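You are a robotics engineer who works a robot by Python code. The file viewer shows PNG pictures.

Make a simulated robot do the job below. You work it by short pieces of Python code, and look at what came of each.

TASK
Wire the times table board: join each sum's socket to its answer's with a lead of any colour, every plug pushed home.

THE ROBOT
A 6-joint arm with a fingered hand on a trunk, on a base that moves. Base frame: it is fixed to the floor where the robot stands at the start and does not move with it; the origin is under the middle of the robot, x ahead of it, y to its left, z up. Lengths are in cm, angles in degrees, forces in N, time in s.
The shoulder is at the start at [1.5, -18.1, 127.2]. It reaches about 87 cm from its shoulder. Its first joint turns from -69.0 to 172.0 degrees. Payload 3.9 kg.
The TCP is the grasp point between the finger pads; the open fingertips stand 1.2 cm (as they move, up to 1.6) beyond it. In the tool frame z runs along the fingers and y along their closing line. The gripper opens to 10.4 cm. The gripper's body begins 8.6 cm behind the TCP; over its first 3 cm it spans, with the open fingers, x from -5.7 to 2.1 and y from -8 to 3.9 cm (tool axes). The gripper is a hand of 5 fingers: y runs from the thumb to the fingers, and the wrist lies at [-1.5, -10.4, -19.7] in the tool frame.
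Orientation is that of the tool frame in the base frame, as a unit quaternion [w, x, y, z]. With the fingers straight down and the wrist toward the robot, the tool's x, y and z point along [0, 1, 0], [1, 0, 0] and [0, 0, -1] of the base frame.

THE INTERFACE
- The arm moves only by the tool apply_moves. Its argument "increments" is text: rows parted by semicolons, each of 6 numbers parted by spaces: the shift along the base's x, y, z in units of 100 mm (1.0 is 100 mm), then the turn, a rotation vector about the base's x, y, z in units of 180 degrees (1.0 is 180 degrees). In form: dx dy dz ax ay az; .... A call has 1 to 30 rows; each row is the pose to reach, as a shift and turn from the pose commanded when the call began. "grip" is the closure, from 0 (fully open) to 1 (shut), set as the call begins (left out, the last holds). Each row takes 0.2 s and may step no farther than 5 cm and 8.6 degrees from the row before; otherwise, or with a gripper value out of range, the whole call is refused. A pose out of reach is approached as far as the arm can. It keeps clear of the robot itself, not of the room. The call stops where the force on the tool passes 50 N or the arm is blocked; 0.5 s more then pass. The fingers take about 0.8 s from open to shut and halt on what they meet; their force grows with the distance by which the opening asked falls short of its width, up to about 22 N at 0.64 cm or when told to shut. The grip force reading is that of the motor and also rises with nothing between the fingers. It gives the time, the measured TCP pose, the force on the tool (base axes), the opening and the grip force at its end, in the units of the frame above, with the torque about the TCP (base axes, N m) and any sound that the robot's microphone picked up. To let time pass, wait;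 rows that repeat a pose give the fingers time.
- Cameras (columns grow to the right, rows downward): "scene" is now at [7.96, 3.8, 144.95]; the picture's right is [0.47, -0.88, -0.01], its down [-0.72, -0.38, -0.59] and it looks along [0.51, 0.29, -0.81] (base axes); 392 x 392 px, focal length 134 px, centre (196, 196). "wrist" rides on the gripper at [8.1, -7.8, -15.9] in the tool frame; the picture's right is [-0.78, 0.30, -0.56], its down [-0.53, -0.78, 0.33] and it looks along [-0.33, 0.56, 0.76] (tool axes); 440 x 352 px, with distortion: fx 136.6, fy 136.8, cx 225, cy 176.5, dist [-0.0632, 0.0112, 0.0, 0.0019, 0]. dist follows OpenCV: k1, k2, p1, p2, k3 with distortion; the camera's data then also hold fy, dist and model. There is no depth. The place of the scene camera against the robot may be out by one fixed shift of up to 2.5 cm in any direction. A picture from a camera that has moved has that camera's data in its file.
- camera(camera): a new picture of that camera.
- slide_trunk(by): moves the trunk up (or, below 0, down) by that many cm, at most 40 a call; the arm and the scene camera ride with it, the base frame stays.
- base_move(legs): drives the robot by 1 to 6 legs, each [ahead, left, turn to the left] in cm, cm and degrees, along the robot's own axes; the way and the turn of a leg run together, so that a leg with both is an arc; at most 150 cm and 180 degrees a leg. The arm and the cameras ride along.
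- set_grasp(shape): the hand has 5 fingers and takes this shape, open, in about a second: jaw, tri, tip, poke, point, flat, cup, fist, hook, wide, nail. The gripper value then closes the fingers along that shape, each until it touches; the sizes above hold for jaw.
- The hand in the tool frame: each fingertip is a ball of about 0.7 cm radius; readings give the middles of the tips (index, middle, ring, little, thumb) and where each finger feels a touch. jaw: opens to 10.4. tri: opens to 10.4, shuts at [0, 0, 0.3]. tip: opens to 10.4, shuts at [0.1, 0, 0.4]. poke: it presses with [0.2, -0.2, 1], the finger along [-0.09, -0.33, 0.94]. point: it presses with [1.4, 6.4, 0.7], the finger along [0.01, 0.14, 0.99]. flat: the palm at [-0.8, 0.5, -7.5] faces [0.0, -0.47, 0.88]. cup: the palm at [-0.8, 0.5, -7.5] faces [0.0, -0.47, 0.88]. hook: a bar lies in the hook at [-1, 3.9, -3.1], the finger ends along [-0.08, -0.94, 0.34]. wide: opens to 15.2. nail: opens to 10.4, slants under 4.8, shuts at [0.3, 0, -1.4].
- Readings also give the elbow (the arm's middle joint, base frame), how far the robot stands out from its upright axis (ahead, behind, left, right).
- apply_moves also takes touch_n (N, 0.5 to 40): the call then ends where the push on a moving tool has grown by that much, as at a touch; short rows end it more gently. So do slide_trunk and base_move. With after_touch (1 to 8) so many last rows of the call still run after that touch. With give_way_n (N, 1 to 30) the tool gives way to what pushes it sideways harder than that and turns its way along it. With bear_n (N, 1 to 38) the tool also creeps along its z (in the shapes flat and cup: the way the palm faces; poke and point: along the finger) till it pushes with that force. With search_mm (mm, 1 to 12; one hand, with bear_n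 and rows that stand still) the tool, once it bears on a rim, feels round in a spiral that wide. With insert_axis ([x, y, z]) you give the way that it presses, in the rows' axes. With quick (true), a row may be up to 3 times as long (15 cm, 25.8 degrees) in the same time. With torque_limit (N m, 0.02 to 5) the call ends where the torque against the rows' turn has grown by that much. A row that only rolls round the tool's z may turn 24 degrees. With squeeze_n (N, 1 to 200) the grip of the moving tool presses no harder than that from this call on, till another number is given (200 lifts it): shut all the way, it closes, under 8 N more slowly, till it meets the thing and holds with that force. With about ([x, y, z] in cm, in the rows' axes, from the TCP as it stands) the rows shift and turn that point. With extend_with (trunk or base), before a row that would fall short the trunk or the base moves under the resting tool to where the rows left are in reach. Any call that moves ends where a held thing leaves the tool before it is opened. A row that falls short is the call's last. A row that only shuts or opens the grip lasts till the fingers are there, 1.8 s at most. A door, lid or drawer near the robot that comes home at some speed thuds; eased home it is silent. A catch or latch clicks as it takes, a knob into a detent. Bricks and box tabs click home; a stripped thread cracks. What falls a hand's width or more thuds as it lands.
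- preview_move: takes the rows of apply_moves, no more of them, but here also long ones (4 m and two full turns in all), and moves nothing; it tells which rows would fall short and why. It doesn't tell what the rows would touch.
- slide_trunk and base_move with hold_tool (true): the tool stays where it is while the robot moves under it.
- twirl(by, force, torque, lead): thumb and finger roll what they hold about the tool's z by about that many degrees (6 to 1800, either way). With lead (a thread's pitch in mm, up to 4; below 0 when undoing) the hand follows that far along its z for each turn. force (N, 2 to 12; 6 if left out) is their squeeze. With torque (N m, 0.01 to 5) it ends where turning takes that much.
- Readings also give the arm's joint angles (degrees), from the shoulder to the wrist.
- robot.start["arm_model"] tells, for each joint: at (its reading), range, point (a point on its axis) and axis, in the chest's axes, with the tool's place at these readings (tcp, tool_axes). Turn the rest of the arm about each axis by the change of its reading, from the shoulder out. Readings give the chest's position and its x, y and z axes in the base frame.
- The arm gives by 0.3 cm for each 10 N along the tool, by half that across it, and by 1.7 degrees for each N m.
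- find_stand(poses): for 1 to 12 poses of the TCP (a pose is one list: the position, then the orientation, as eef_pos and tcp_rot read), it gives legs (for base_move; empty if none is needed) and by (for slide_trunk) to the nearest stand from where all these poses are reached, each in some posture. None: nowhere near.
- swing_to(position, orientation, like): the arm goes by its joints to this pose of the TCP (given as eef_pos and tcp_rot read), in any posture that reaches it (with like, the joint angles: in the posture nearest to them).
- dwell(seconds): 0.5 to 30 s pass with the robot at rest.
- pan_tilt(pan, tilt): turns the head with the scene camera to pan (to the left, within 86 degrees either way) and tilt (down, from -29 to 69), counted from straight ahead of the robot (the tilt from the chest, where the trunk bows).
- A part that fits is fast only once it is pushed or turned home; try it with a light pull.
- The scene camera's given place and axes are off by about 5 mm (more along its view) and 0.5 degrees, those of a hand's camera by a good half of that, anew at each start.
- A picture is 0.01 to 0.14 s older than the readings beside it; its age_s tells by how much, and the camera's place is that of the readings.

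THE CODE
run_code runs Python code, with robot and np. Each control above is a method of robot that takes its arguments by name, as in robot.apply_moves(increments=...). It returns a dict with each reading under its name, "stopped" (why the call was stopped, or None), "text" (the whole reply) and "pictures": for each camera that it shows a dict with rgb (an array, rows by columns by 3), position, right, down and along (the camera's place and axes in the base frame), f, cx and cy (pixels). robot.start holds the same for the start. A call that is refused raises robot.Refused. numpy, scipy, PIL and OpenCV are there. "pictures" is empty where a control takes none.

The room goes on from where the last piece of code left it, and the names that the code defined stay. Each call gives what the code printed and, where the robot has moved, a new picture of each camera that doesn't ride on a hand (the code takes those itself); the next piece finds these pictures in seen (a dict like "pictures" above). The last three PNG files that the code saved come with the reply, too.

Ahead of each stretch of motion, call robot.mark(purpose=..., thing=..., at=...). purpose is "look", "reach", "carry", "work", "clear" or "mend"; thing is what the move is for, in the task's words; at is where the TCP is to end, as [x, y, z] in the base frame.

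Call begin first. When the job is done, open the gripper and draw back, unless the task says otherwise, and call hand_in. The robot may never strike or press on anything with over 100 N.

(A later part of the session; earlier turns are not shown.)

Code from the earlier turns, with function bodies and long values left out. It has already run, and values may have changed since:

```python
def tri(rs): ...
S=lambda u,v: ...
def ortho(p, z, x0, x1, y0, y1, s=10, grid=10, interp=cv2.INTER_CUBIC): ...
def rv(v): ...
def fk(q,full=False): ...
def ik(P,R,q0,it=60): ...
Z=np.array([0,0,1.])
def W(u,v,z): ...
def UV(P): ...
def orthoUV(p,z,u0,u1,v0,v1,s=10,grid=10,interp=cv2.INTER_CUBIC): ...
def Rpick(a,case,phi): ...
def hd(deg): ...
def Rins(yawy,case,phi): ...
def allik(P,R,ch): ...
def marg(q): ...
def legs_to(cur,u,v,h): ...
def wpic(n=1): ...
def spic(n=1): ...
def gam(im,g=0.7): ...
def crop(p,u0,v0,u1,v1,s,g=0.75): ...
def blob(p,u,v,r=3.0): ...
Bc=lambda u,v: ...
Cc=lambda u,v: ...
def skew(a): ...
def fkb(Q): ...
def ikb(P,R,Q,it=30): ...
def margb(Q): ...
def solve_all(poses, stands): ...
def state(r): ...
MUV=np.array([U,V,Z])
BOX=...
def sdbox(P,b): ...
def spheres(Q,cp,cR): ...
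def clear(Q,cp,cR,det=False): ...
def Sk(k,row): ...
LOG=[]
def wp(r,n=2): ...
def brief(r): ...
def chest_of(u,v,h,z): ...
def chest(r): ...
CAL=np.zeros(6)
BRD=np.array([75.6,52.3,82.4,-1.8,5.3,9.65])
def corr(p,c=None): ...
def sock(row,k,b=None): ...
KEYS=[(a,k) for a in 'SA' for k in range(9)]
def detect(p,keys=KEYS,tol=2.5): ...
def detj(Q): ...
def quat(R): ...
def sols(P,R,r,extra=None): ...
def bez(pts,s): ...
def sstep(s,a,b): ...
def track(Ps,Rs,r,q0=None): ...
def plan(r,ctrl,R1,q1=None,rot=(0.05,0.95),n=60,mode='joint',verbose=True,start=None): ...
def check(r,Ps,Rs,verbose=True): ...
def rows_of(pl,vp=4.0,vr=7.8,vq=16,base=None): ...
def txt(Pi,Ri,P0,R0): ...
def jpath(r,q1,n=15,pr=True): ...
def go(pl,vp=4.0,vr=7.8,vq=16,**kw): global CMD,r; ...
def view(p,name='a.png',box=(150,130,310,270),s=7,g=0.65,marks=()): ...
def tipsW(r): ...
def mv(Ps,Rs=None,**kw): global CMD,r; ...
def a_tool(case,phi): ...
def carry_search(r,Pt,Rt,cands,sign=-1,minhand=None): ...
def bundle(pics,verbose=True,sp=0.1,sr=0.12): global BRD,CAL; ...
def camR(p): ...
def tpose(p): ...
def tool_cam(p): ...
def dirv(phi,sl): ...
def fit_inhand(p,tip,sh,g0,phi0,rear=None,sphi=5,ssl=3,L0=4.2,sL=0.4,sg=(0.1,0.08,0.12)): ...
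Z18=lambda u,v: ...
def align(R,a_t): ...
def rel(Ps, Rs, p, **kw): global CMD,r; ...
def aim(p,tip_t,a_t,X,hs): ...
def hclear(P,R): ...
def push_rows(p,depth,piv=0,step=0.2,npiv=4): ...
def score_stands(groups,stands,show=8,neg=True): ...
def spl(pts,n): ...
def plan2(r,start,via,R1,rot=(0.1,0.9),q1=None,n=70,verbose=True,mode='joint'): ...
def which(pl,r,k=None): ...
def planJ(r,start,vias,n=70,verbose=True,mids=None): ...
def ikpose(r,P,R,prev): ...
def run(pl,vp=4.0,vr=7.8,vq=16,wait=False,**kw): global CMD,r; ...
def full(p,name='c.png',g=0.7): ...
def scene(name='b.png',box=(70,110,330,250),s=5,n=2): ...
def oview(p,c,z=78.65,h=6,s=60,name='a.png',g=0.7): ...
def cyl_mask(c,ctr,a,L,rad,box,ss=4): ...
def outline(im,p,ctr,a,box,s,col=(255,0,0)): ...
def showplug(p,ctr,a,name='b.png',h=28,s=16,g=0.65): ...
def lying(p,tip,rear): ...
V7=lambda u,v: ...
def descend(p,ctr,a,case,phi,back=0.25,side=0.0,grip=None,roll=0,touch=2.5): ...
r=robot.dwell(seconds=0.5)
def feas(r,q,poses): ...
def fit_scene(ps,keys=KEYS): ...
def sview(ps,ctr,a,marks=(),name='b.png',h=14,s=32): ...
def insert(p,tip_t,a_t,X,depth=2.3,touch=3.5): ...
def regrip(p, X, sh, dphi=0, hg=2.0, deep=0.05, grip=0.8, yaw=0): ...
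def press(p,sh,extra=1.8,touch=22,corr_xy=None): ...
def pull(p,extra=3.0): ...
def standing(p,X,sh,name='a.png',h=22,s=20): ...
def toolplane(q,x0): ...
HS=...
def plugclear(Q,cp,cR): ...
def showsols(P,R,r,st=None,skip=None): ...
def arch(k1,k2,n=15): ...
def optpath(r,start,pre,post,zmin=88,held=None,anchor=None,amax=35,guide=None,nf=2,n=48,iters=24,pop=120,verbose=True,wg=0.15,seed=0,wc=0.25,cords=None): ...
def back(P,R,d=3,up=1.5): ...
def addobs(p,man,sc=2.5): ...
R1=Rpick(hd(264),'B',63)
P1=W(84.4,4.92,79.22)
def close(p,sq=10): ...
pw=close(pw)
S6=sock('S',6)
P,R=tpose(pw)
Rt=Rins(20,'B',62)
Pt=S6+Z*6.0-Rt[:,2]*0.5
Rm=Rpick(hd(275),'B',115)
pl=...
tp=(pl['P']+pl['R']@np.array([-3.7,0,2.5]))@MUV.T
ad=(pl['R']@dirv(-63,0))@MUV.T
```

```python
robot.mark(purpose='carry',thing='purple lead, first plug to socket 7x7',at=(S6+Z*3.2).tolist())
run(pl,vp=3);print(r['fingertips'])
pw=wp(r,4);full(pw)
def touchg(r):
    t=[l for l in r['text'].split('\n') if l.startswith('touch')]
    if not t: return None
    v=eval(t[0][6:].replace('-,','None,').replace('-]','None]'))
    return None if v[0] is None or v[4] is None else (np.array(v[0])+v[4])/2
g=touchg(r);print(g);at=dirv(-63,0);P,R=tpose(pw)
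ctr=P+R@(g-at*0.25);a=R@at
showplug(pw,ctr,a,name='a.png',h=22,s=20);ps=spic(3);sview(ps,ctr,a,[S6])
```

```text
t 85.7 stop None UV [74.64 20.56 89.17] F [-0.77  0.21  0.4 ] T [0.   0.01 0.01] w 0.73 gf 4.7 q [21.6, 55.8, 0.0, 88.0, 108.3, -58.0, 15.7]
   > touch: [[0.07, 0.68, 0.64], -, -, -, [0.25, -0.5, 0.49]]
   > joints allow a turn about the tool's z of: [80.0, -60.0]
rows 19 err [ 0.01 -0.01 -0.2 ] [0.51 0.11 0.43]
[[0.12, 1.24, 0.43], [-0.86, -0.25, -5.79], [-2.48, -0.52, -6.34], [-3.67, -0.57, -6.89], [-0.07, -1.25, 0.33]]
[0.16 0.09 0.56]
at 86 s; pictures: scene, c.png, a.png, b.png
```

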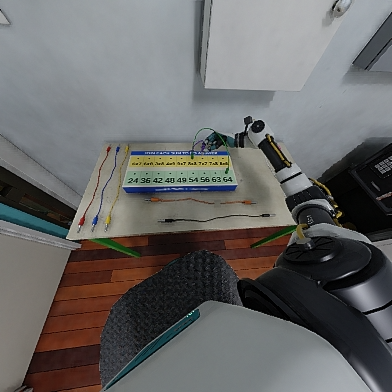

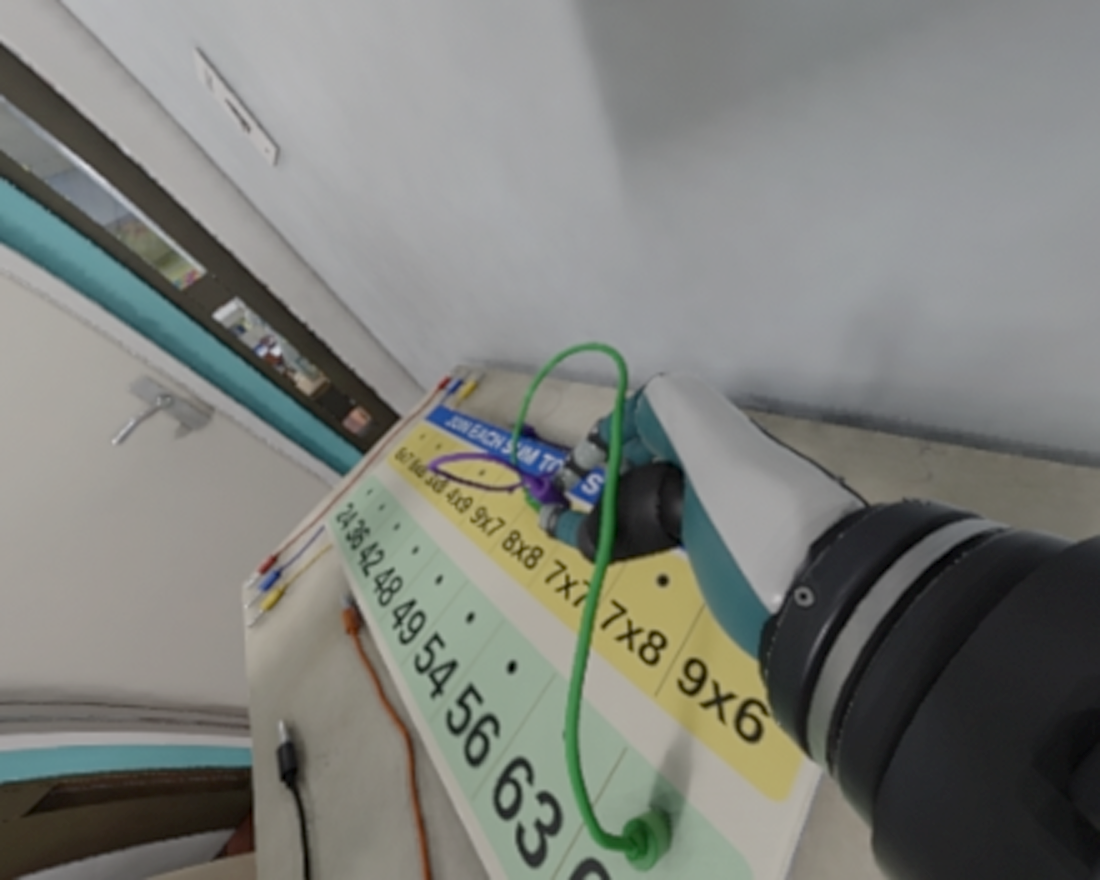

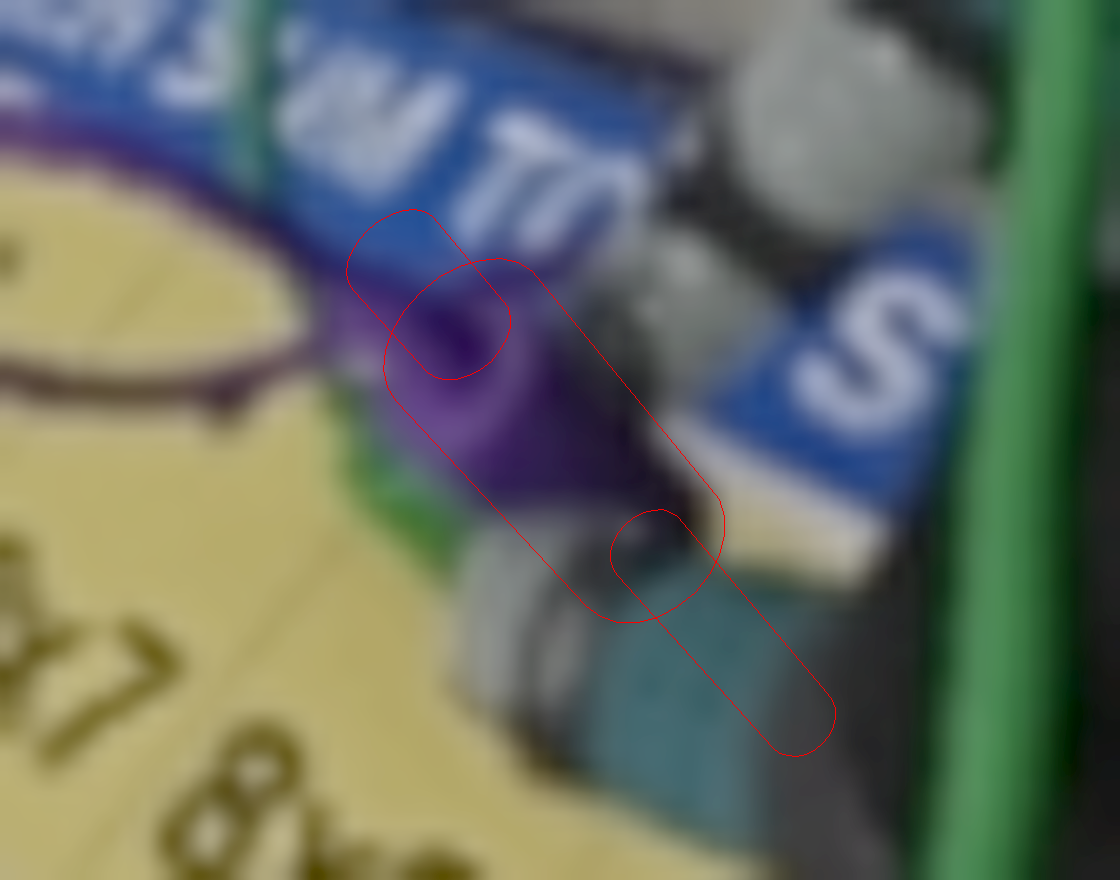

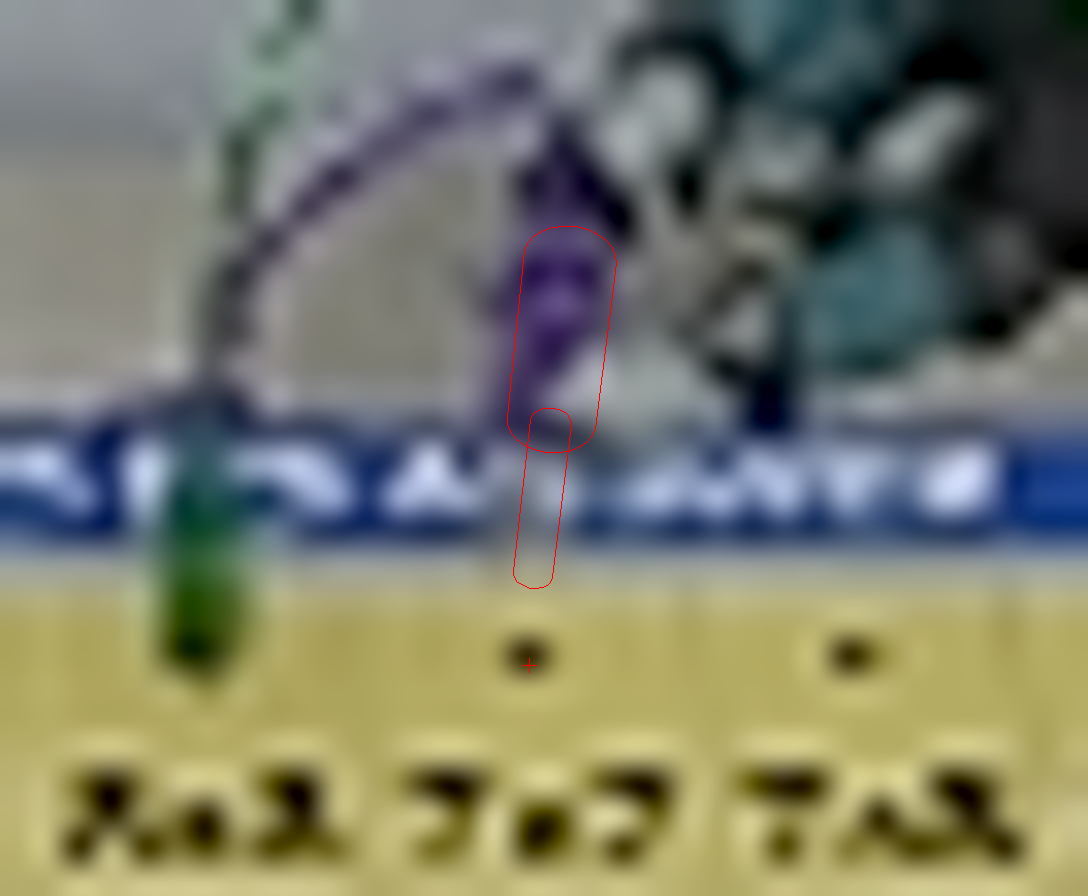

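```python
pw['obs']=detect(pw,tol=2);print(pw['obs'].keys());bundle(LOG,verbose=False);print(CAL,BRD)
fit_scene(ps,[k for k in KEYS if k[0]=='A' or k[1]<5 or k[1]>5])
def hvec(at): 
    h=np.array([at[2],0,-at[0]]);return h*np.sign(h[2])
ct=g-at*0.25+hvec(at)*0.18+at*0.25
ctr=P+R@ct;a=R@at;S6=sock('S',6)
showplug(pw,ctr,a,name='a.png',h=22,s=20);sview(ps,ctr,a,[S6]);print(UV(ctr+4.35*a-S6))
```

```text
dict_keys([('S', 3), ('A', 0), ('A', 1), ('A', 2), ('A', 3), ('A', 4)])
[-0.14  0.27 -0.34 -0.25 -0.05 -0.41] [75.3  52.21 83.01 -1.41  5.2   9.51]
scene cal [-0.8  -0.85  0.85 -0.09  0.15 -0.07] 16 0.06038290567370811
[-0.04  0.25  1.63]
at 86 s; pictures: a.png, b.png
```

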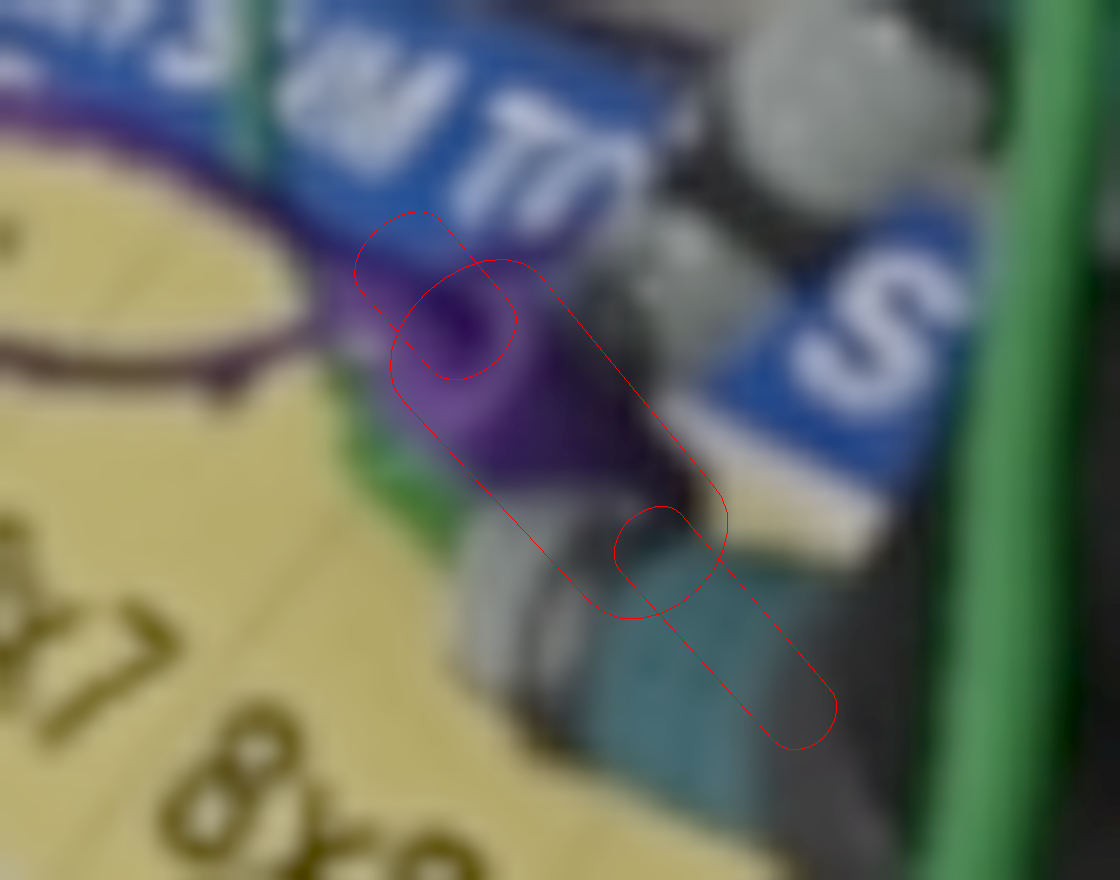

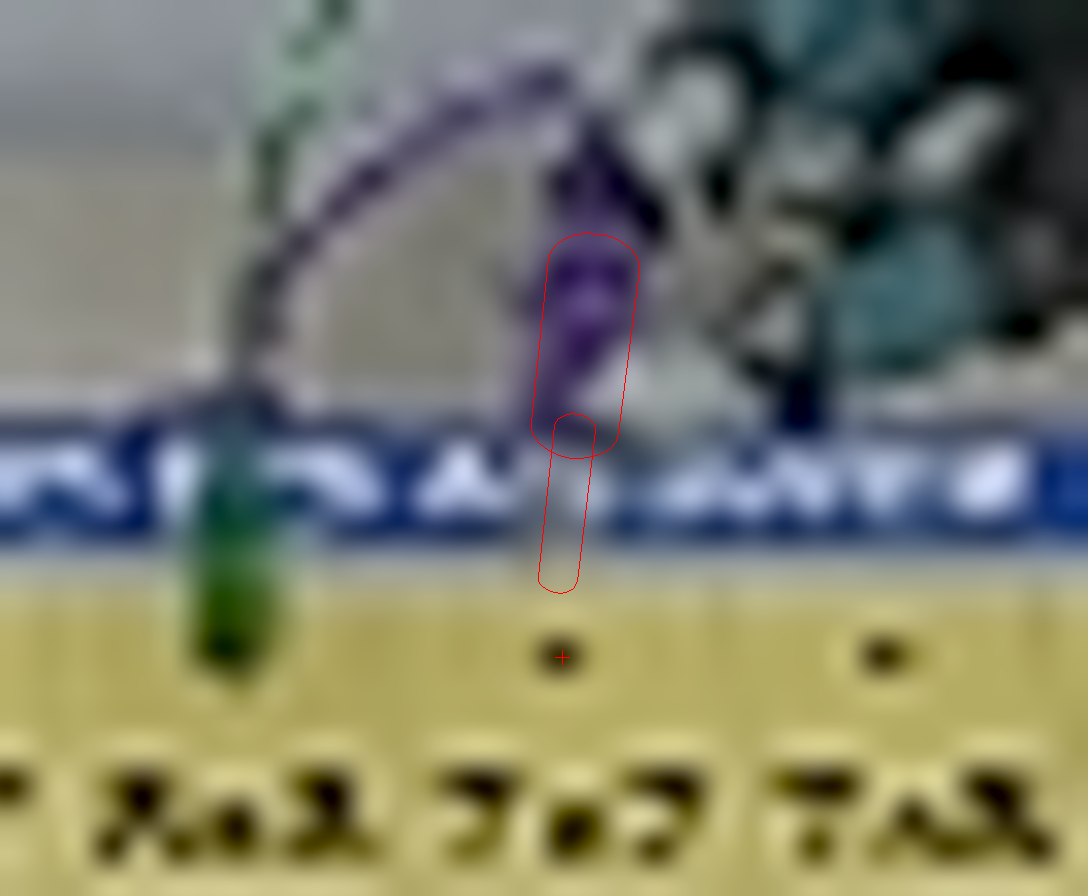

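```python
ZB=83.0;BOX['board'][5]=ZB
ct=ct+np.array([0,-0.1,0]);tip_t=ct+4.35*at;X=S6
robot.mark(purpose='work',thing='purple lead, first plug into socket 7x7',at=(X+Z*1.8).tolist())
pw=insert(pw,tip_t,at,X,depth=1.4)
P,R=tpose(pw);ctr=P+R@ct;a=R@at
showplug(pw,ctr,a,name='a.png',h=22,s=20);ps=spic(3);sview(ps,ctr,a,[X])
```

```text
t 88.6 stop stopped in row 12: the force on the tool changed by as much as was asked; the commanded pose now lies on the row's line, as far along as the tool got UV [74.79 20.43 87.16] F [-1.26  0.34  1.4 ] T [ 0.01  0.01 -0.01] w 0.7 gf 7.5 q [21.6, 53.7, 0.0, 84.9, 108.6, -58.7, 12.2]
   > touch: [[0.12, 0.7, 0.54], -, -, -, [0.17, -0.63, 0.46]]
   > joints allow a turn about the tool's z of: [80.0, -50.0]
   > stopped in row 12: the force on the tool changed by as much as was asked; the commanded pose now lies on the row's line, as far along as the tool got
tip - socket [-0.01  0.09 -0.31]
at 89 s; pictures: scene, a.png, b.png
```

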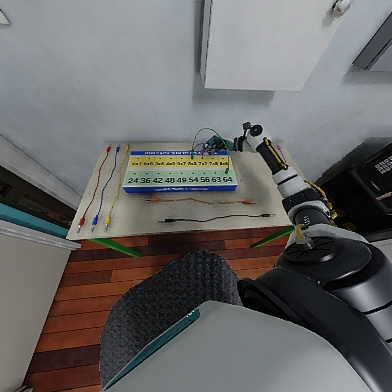

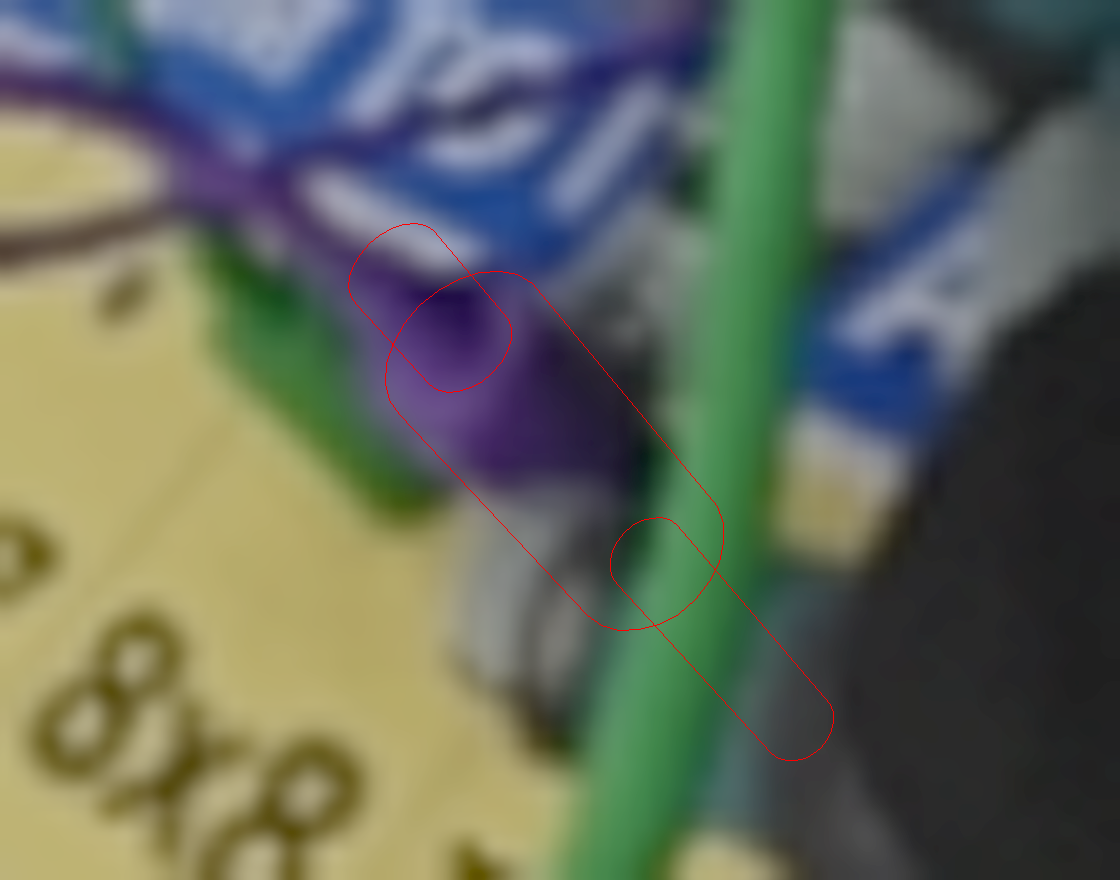

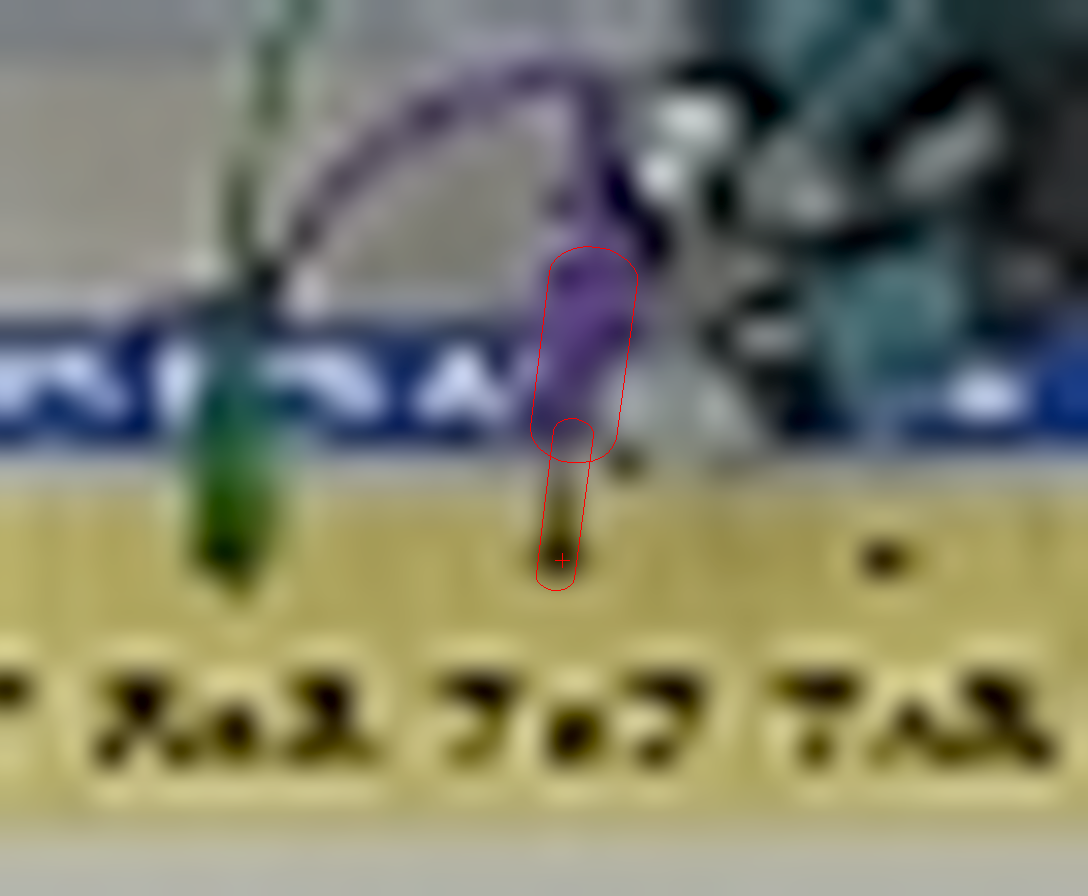

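```python
P,R=tpose(pw)
d=W(-0.2,0.03,0)
rel([P+d*0.6,P+d]+[P+d-Z*h for h in np.arange(0.15,1.25,0.15)],[R]*10,pw,touch_n=4)
pw=wp(r,3);P,R=tpose(pw);print('tip - socket',UV(P+R@tip_t-X));ctr=P+R@ct;a=R@at
showplug(pw,ctr,a,name='a.png',h=22,s=20);ps=spic(3);sview(ps,ctr,a,[X])
```

```text
t 91.2 stop stopped in row 10: the force on the tool changed by as much as was asked; the commanded pose now lies on the row's line, as far along as the tool got UV [74.54 20.42 86.45] F [ 0.94 -0.36  0.3 ] T [-0.02 -0.04 -0.04] w 0.61 gf 7.5 q [21.0, 53.3, 0.0, 84.6, 108.6, -58.4, 11.3]
   > touch: [[0.11, 0.68, 0.62], -, -, -, [0.04, -0.59, 0.41]]
   > joints allow a turn about the tool's z of: [80.0, -50.0]
   > stopped in row 10: the force on the tool changed by as much as was asked; the commanded pose now lies on the row's line, as far along as the tool got
tip - socket [-0.24  0.07 -1.13]
at 91 s; pictures: scene, a.png, b.png
```

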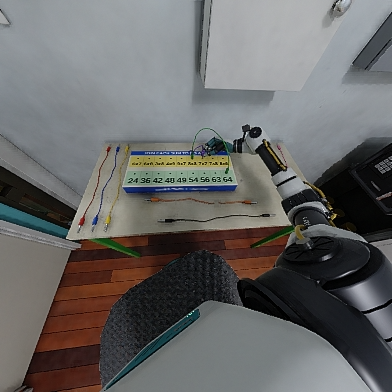

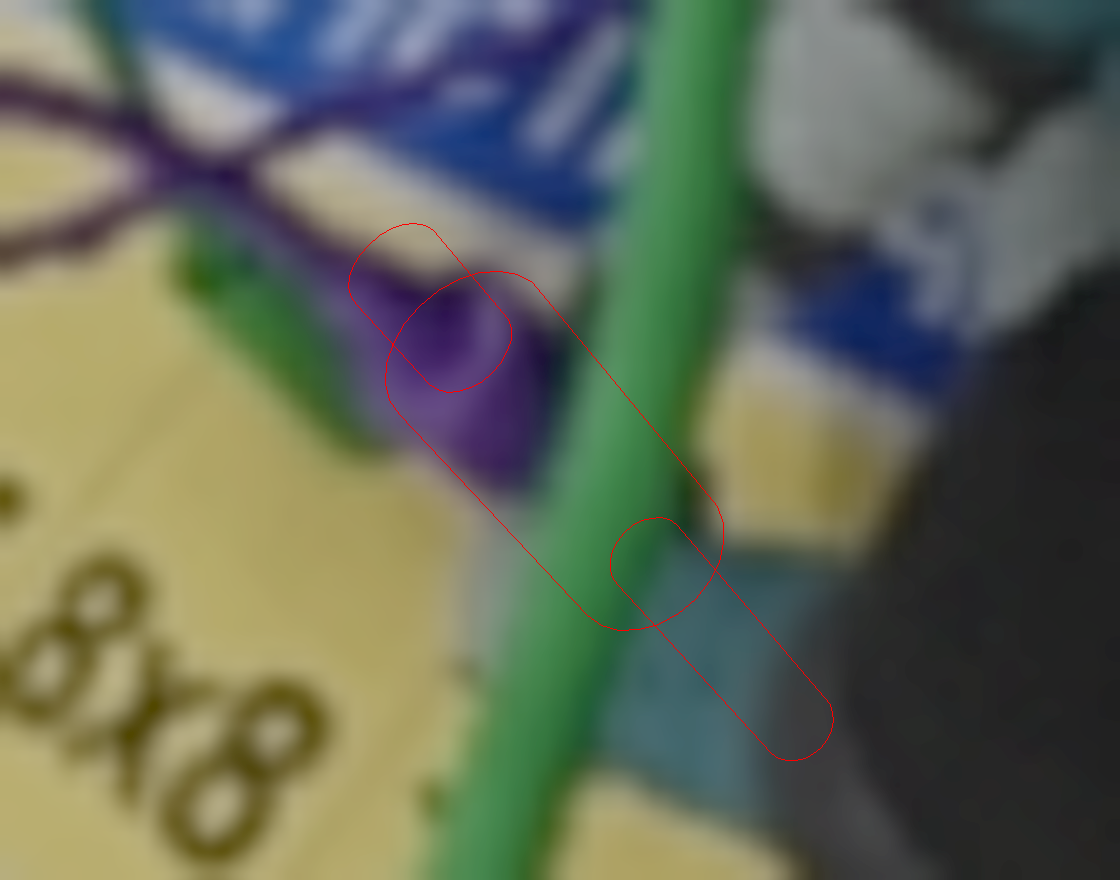

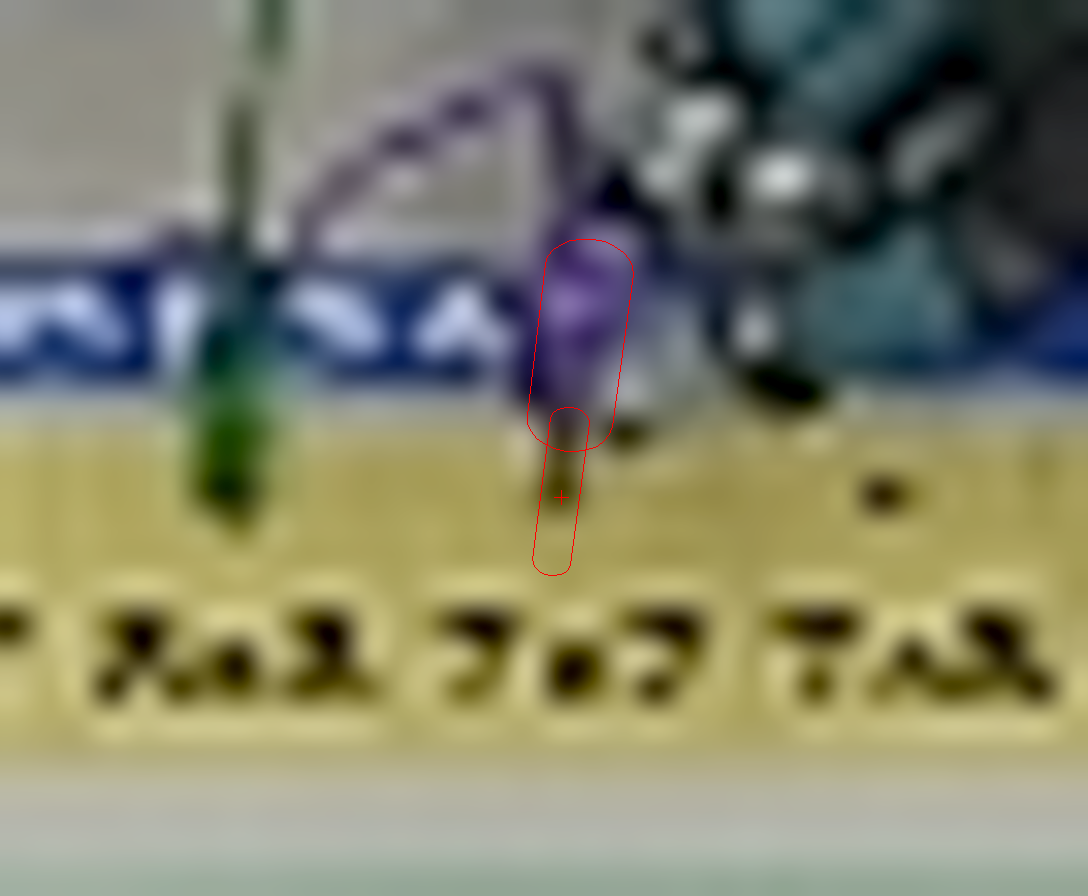

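```python
pw=regrip(pw,X,1.9,dphi=-18,hg=1.95,deep=0.22)
standing(pw,X,1.9);ps=spic(3);sview(ps,X+Z*(1.9+1.45),-Z,[X])
```

```text
shift [0.04 0.48 0.67] clear at home [ 2.7  5.2  3.1  4.9  1.6  0.7  0.2  1.8  4.2  7.   5.6  7.5  2.7 10.2]
t 93.3 stop None UV [74.65 20.97 87.03] F [0.22 0.04 1.  ] T [-0.02 -0.01 -0.02] w 2.18 gf 0.0 q [21.3, 52.7, 0.0, 97.2, 84.2, -61.7, 23.5]
   > joints allow a turn about the tool's z of: [70.0, -70.0]
axis in tool [ 0.08 -0.02  0.07] height 4.054686439499648
at 93 s; pictures: scene, a.png, b.png
```

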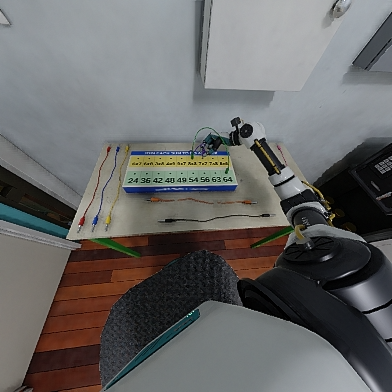

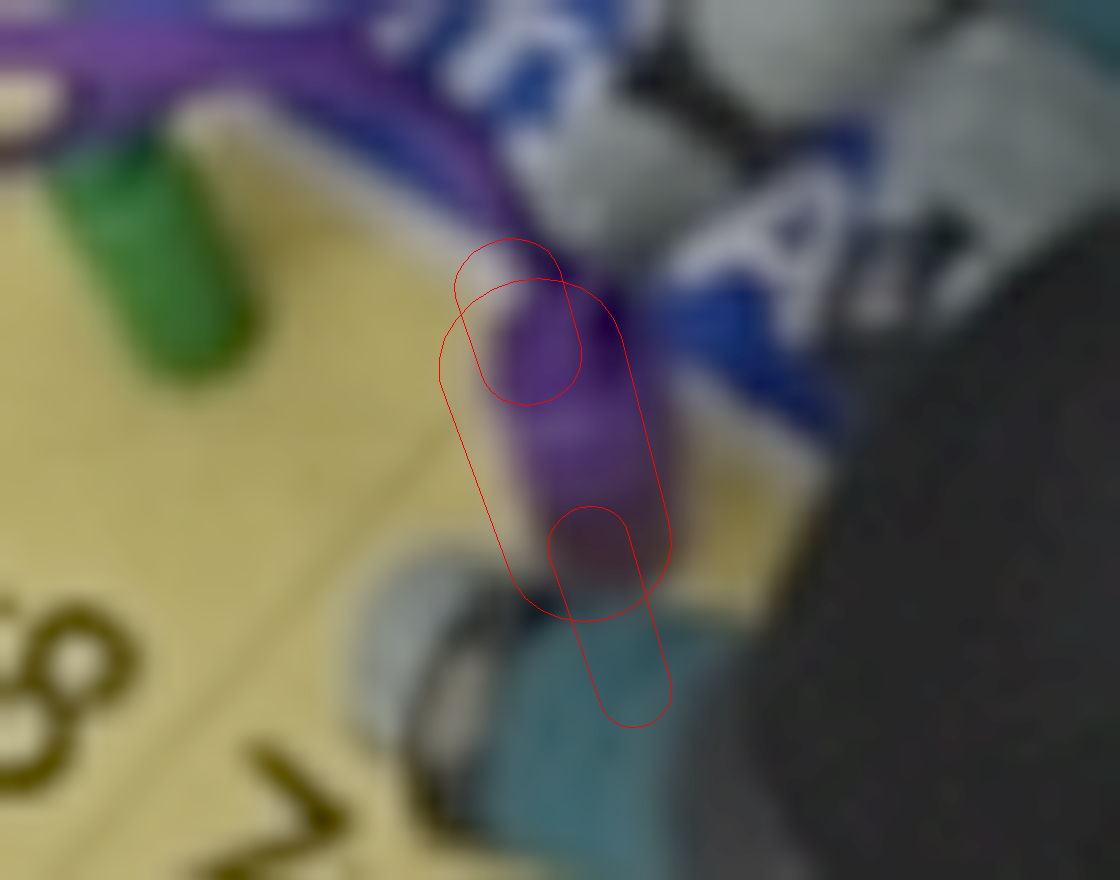

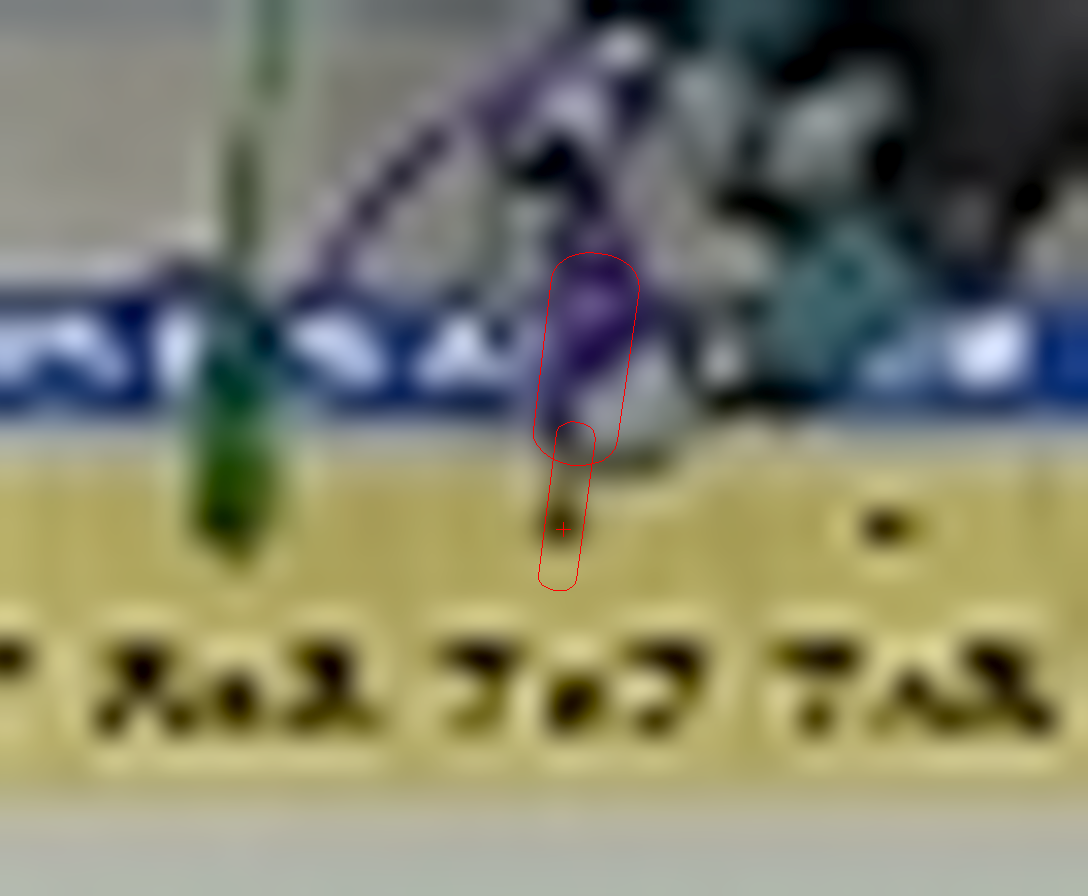

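```python
P,R=tpose(pw);hb=back(P,R,1,0)[0]-P
pw=press(pw,2.05,extra=1.6,corr_xy=hb*0.12)
standing(pw,X,0)
if 'snap' in r['text']:
    pw=pull(pw)
full(pw);ps=scene(box=(150,110,270,190),s=10)
```

```text
t 97.8 stop stopped in row 16: the force on the tool changed by as much as was asked; the commanded pose now lies on the row's line, as far along as the tool got UV [74.5  21.67 84.63] F [-3.65  4.91  0.9 ] T [-0.05 -0.07  0.01] w 0.39 gf 22.1 q [20.3, 49.8, 0.0, 95.5, 83.3, -60.2, 20.0]
   > touch: [[0.11, 0.78, -1.54], -, -, -, -]
   > joints allow a turn about the tool's z of: [70.0, -70.0]
   > stopped in row 16: the force on the tool changed by as much as was asked; the commanded pose now lies on the row's line, as far along as the tool got
TCP [74.36 21.57 84.64]
at 98 s; pictures: scene, a.png, c.png, b.png
```

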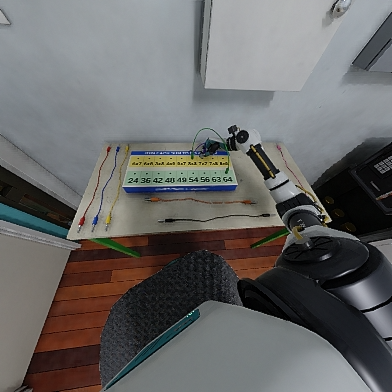

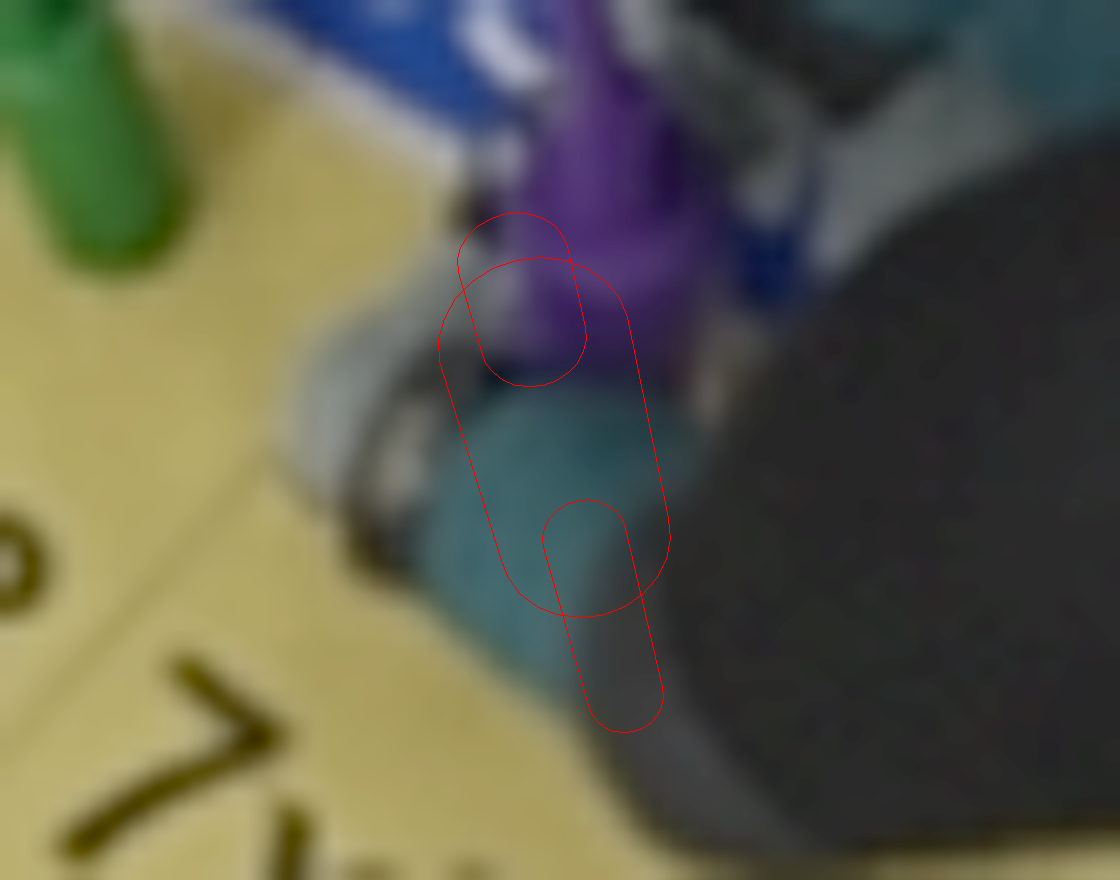

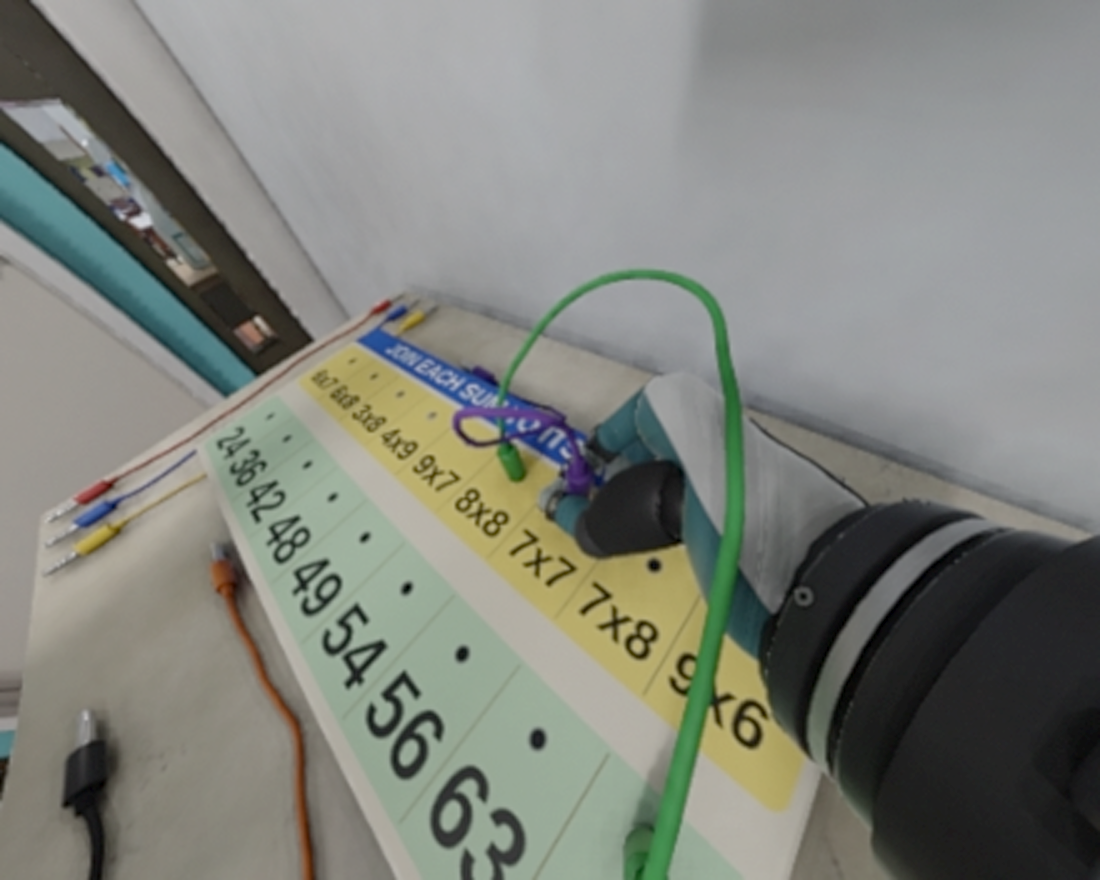

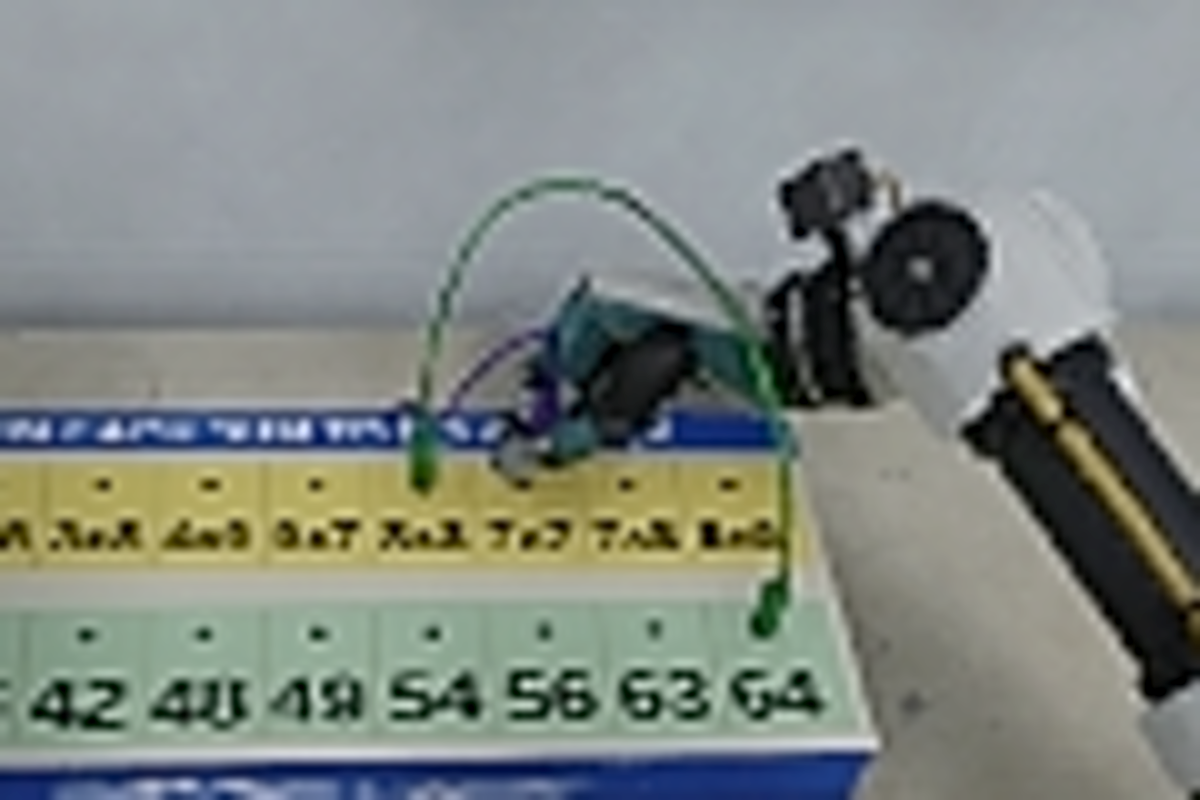

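```python
robot.mark(purpose='mend',thing='purple lead, first plug: grip anew at the neck',at=(X+Z*5.9).tolist())
P,R=tpose(pw);F=np.array(r['contact_force']);off=-F*0.035
G=X+Z*(1.9+3.65);Pt=G-R@np.array([0,0,0.3])
print(UV(Pt-P),UV(off))
d=Pt-off-P;dh=d*[1,1,0]
rel([P,P+dh*0.8+d*[0,0,.2],P+dh+d*[0,0,.6],P+d],[R]*4,pw,grip=0.77)
pw=wp(r,3);P,R=tpose(pw);print('axis in tool',R.T@(X+Z*(P[2]-X[2])-P),'height',P[2]-X[2])
standing(pw,X,1.9);ps=spic(3);sview(ps,X+Z*(1.9+1.45),-Z,[X])
```

```text
[ 0.24 -0.76  4.14] [ 0.13 -0.17 -0.03]
t 101.4 stop None UV [74.7  20.73 88.95] F [ 0.05  0.19 -0.1 ] T [ 0.02 -0.01 -0.04] w 2.54 gf 0.1 q [21.9, 54.5, 0.0, 98.1, 86.0, -61.3, 24.1]
   > joints allow a turn about the tool's z of: [70.0, -80.0]
axis in tool [ 0.19 -0.06  0.19] height 5.733287766650591
at 101 s; pictures: scene, a.png, b.png
```

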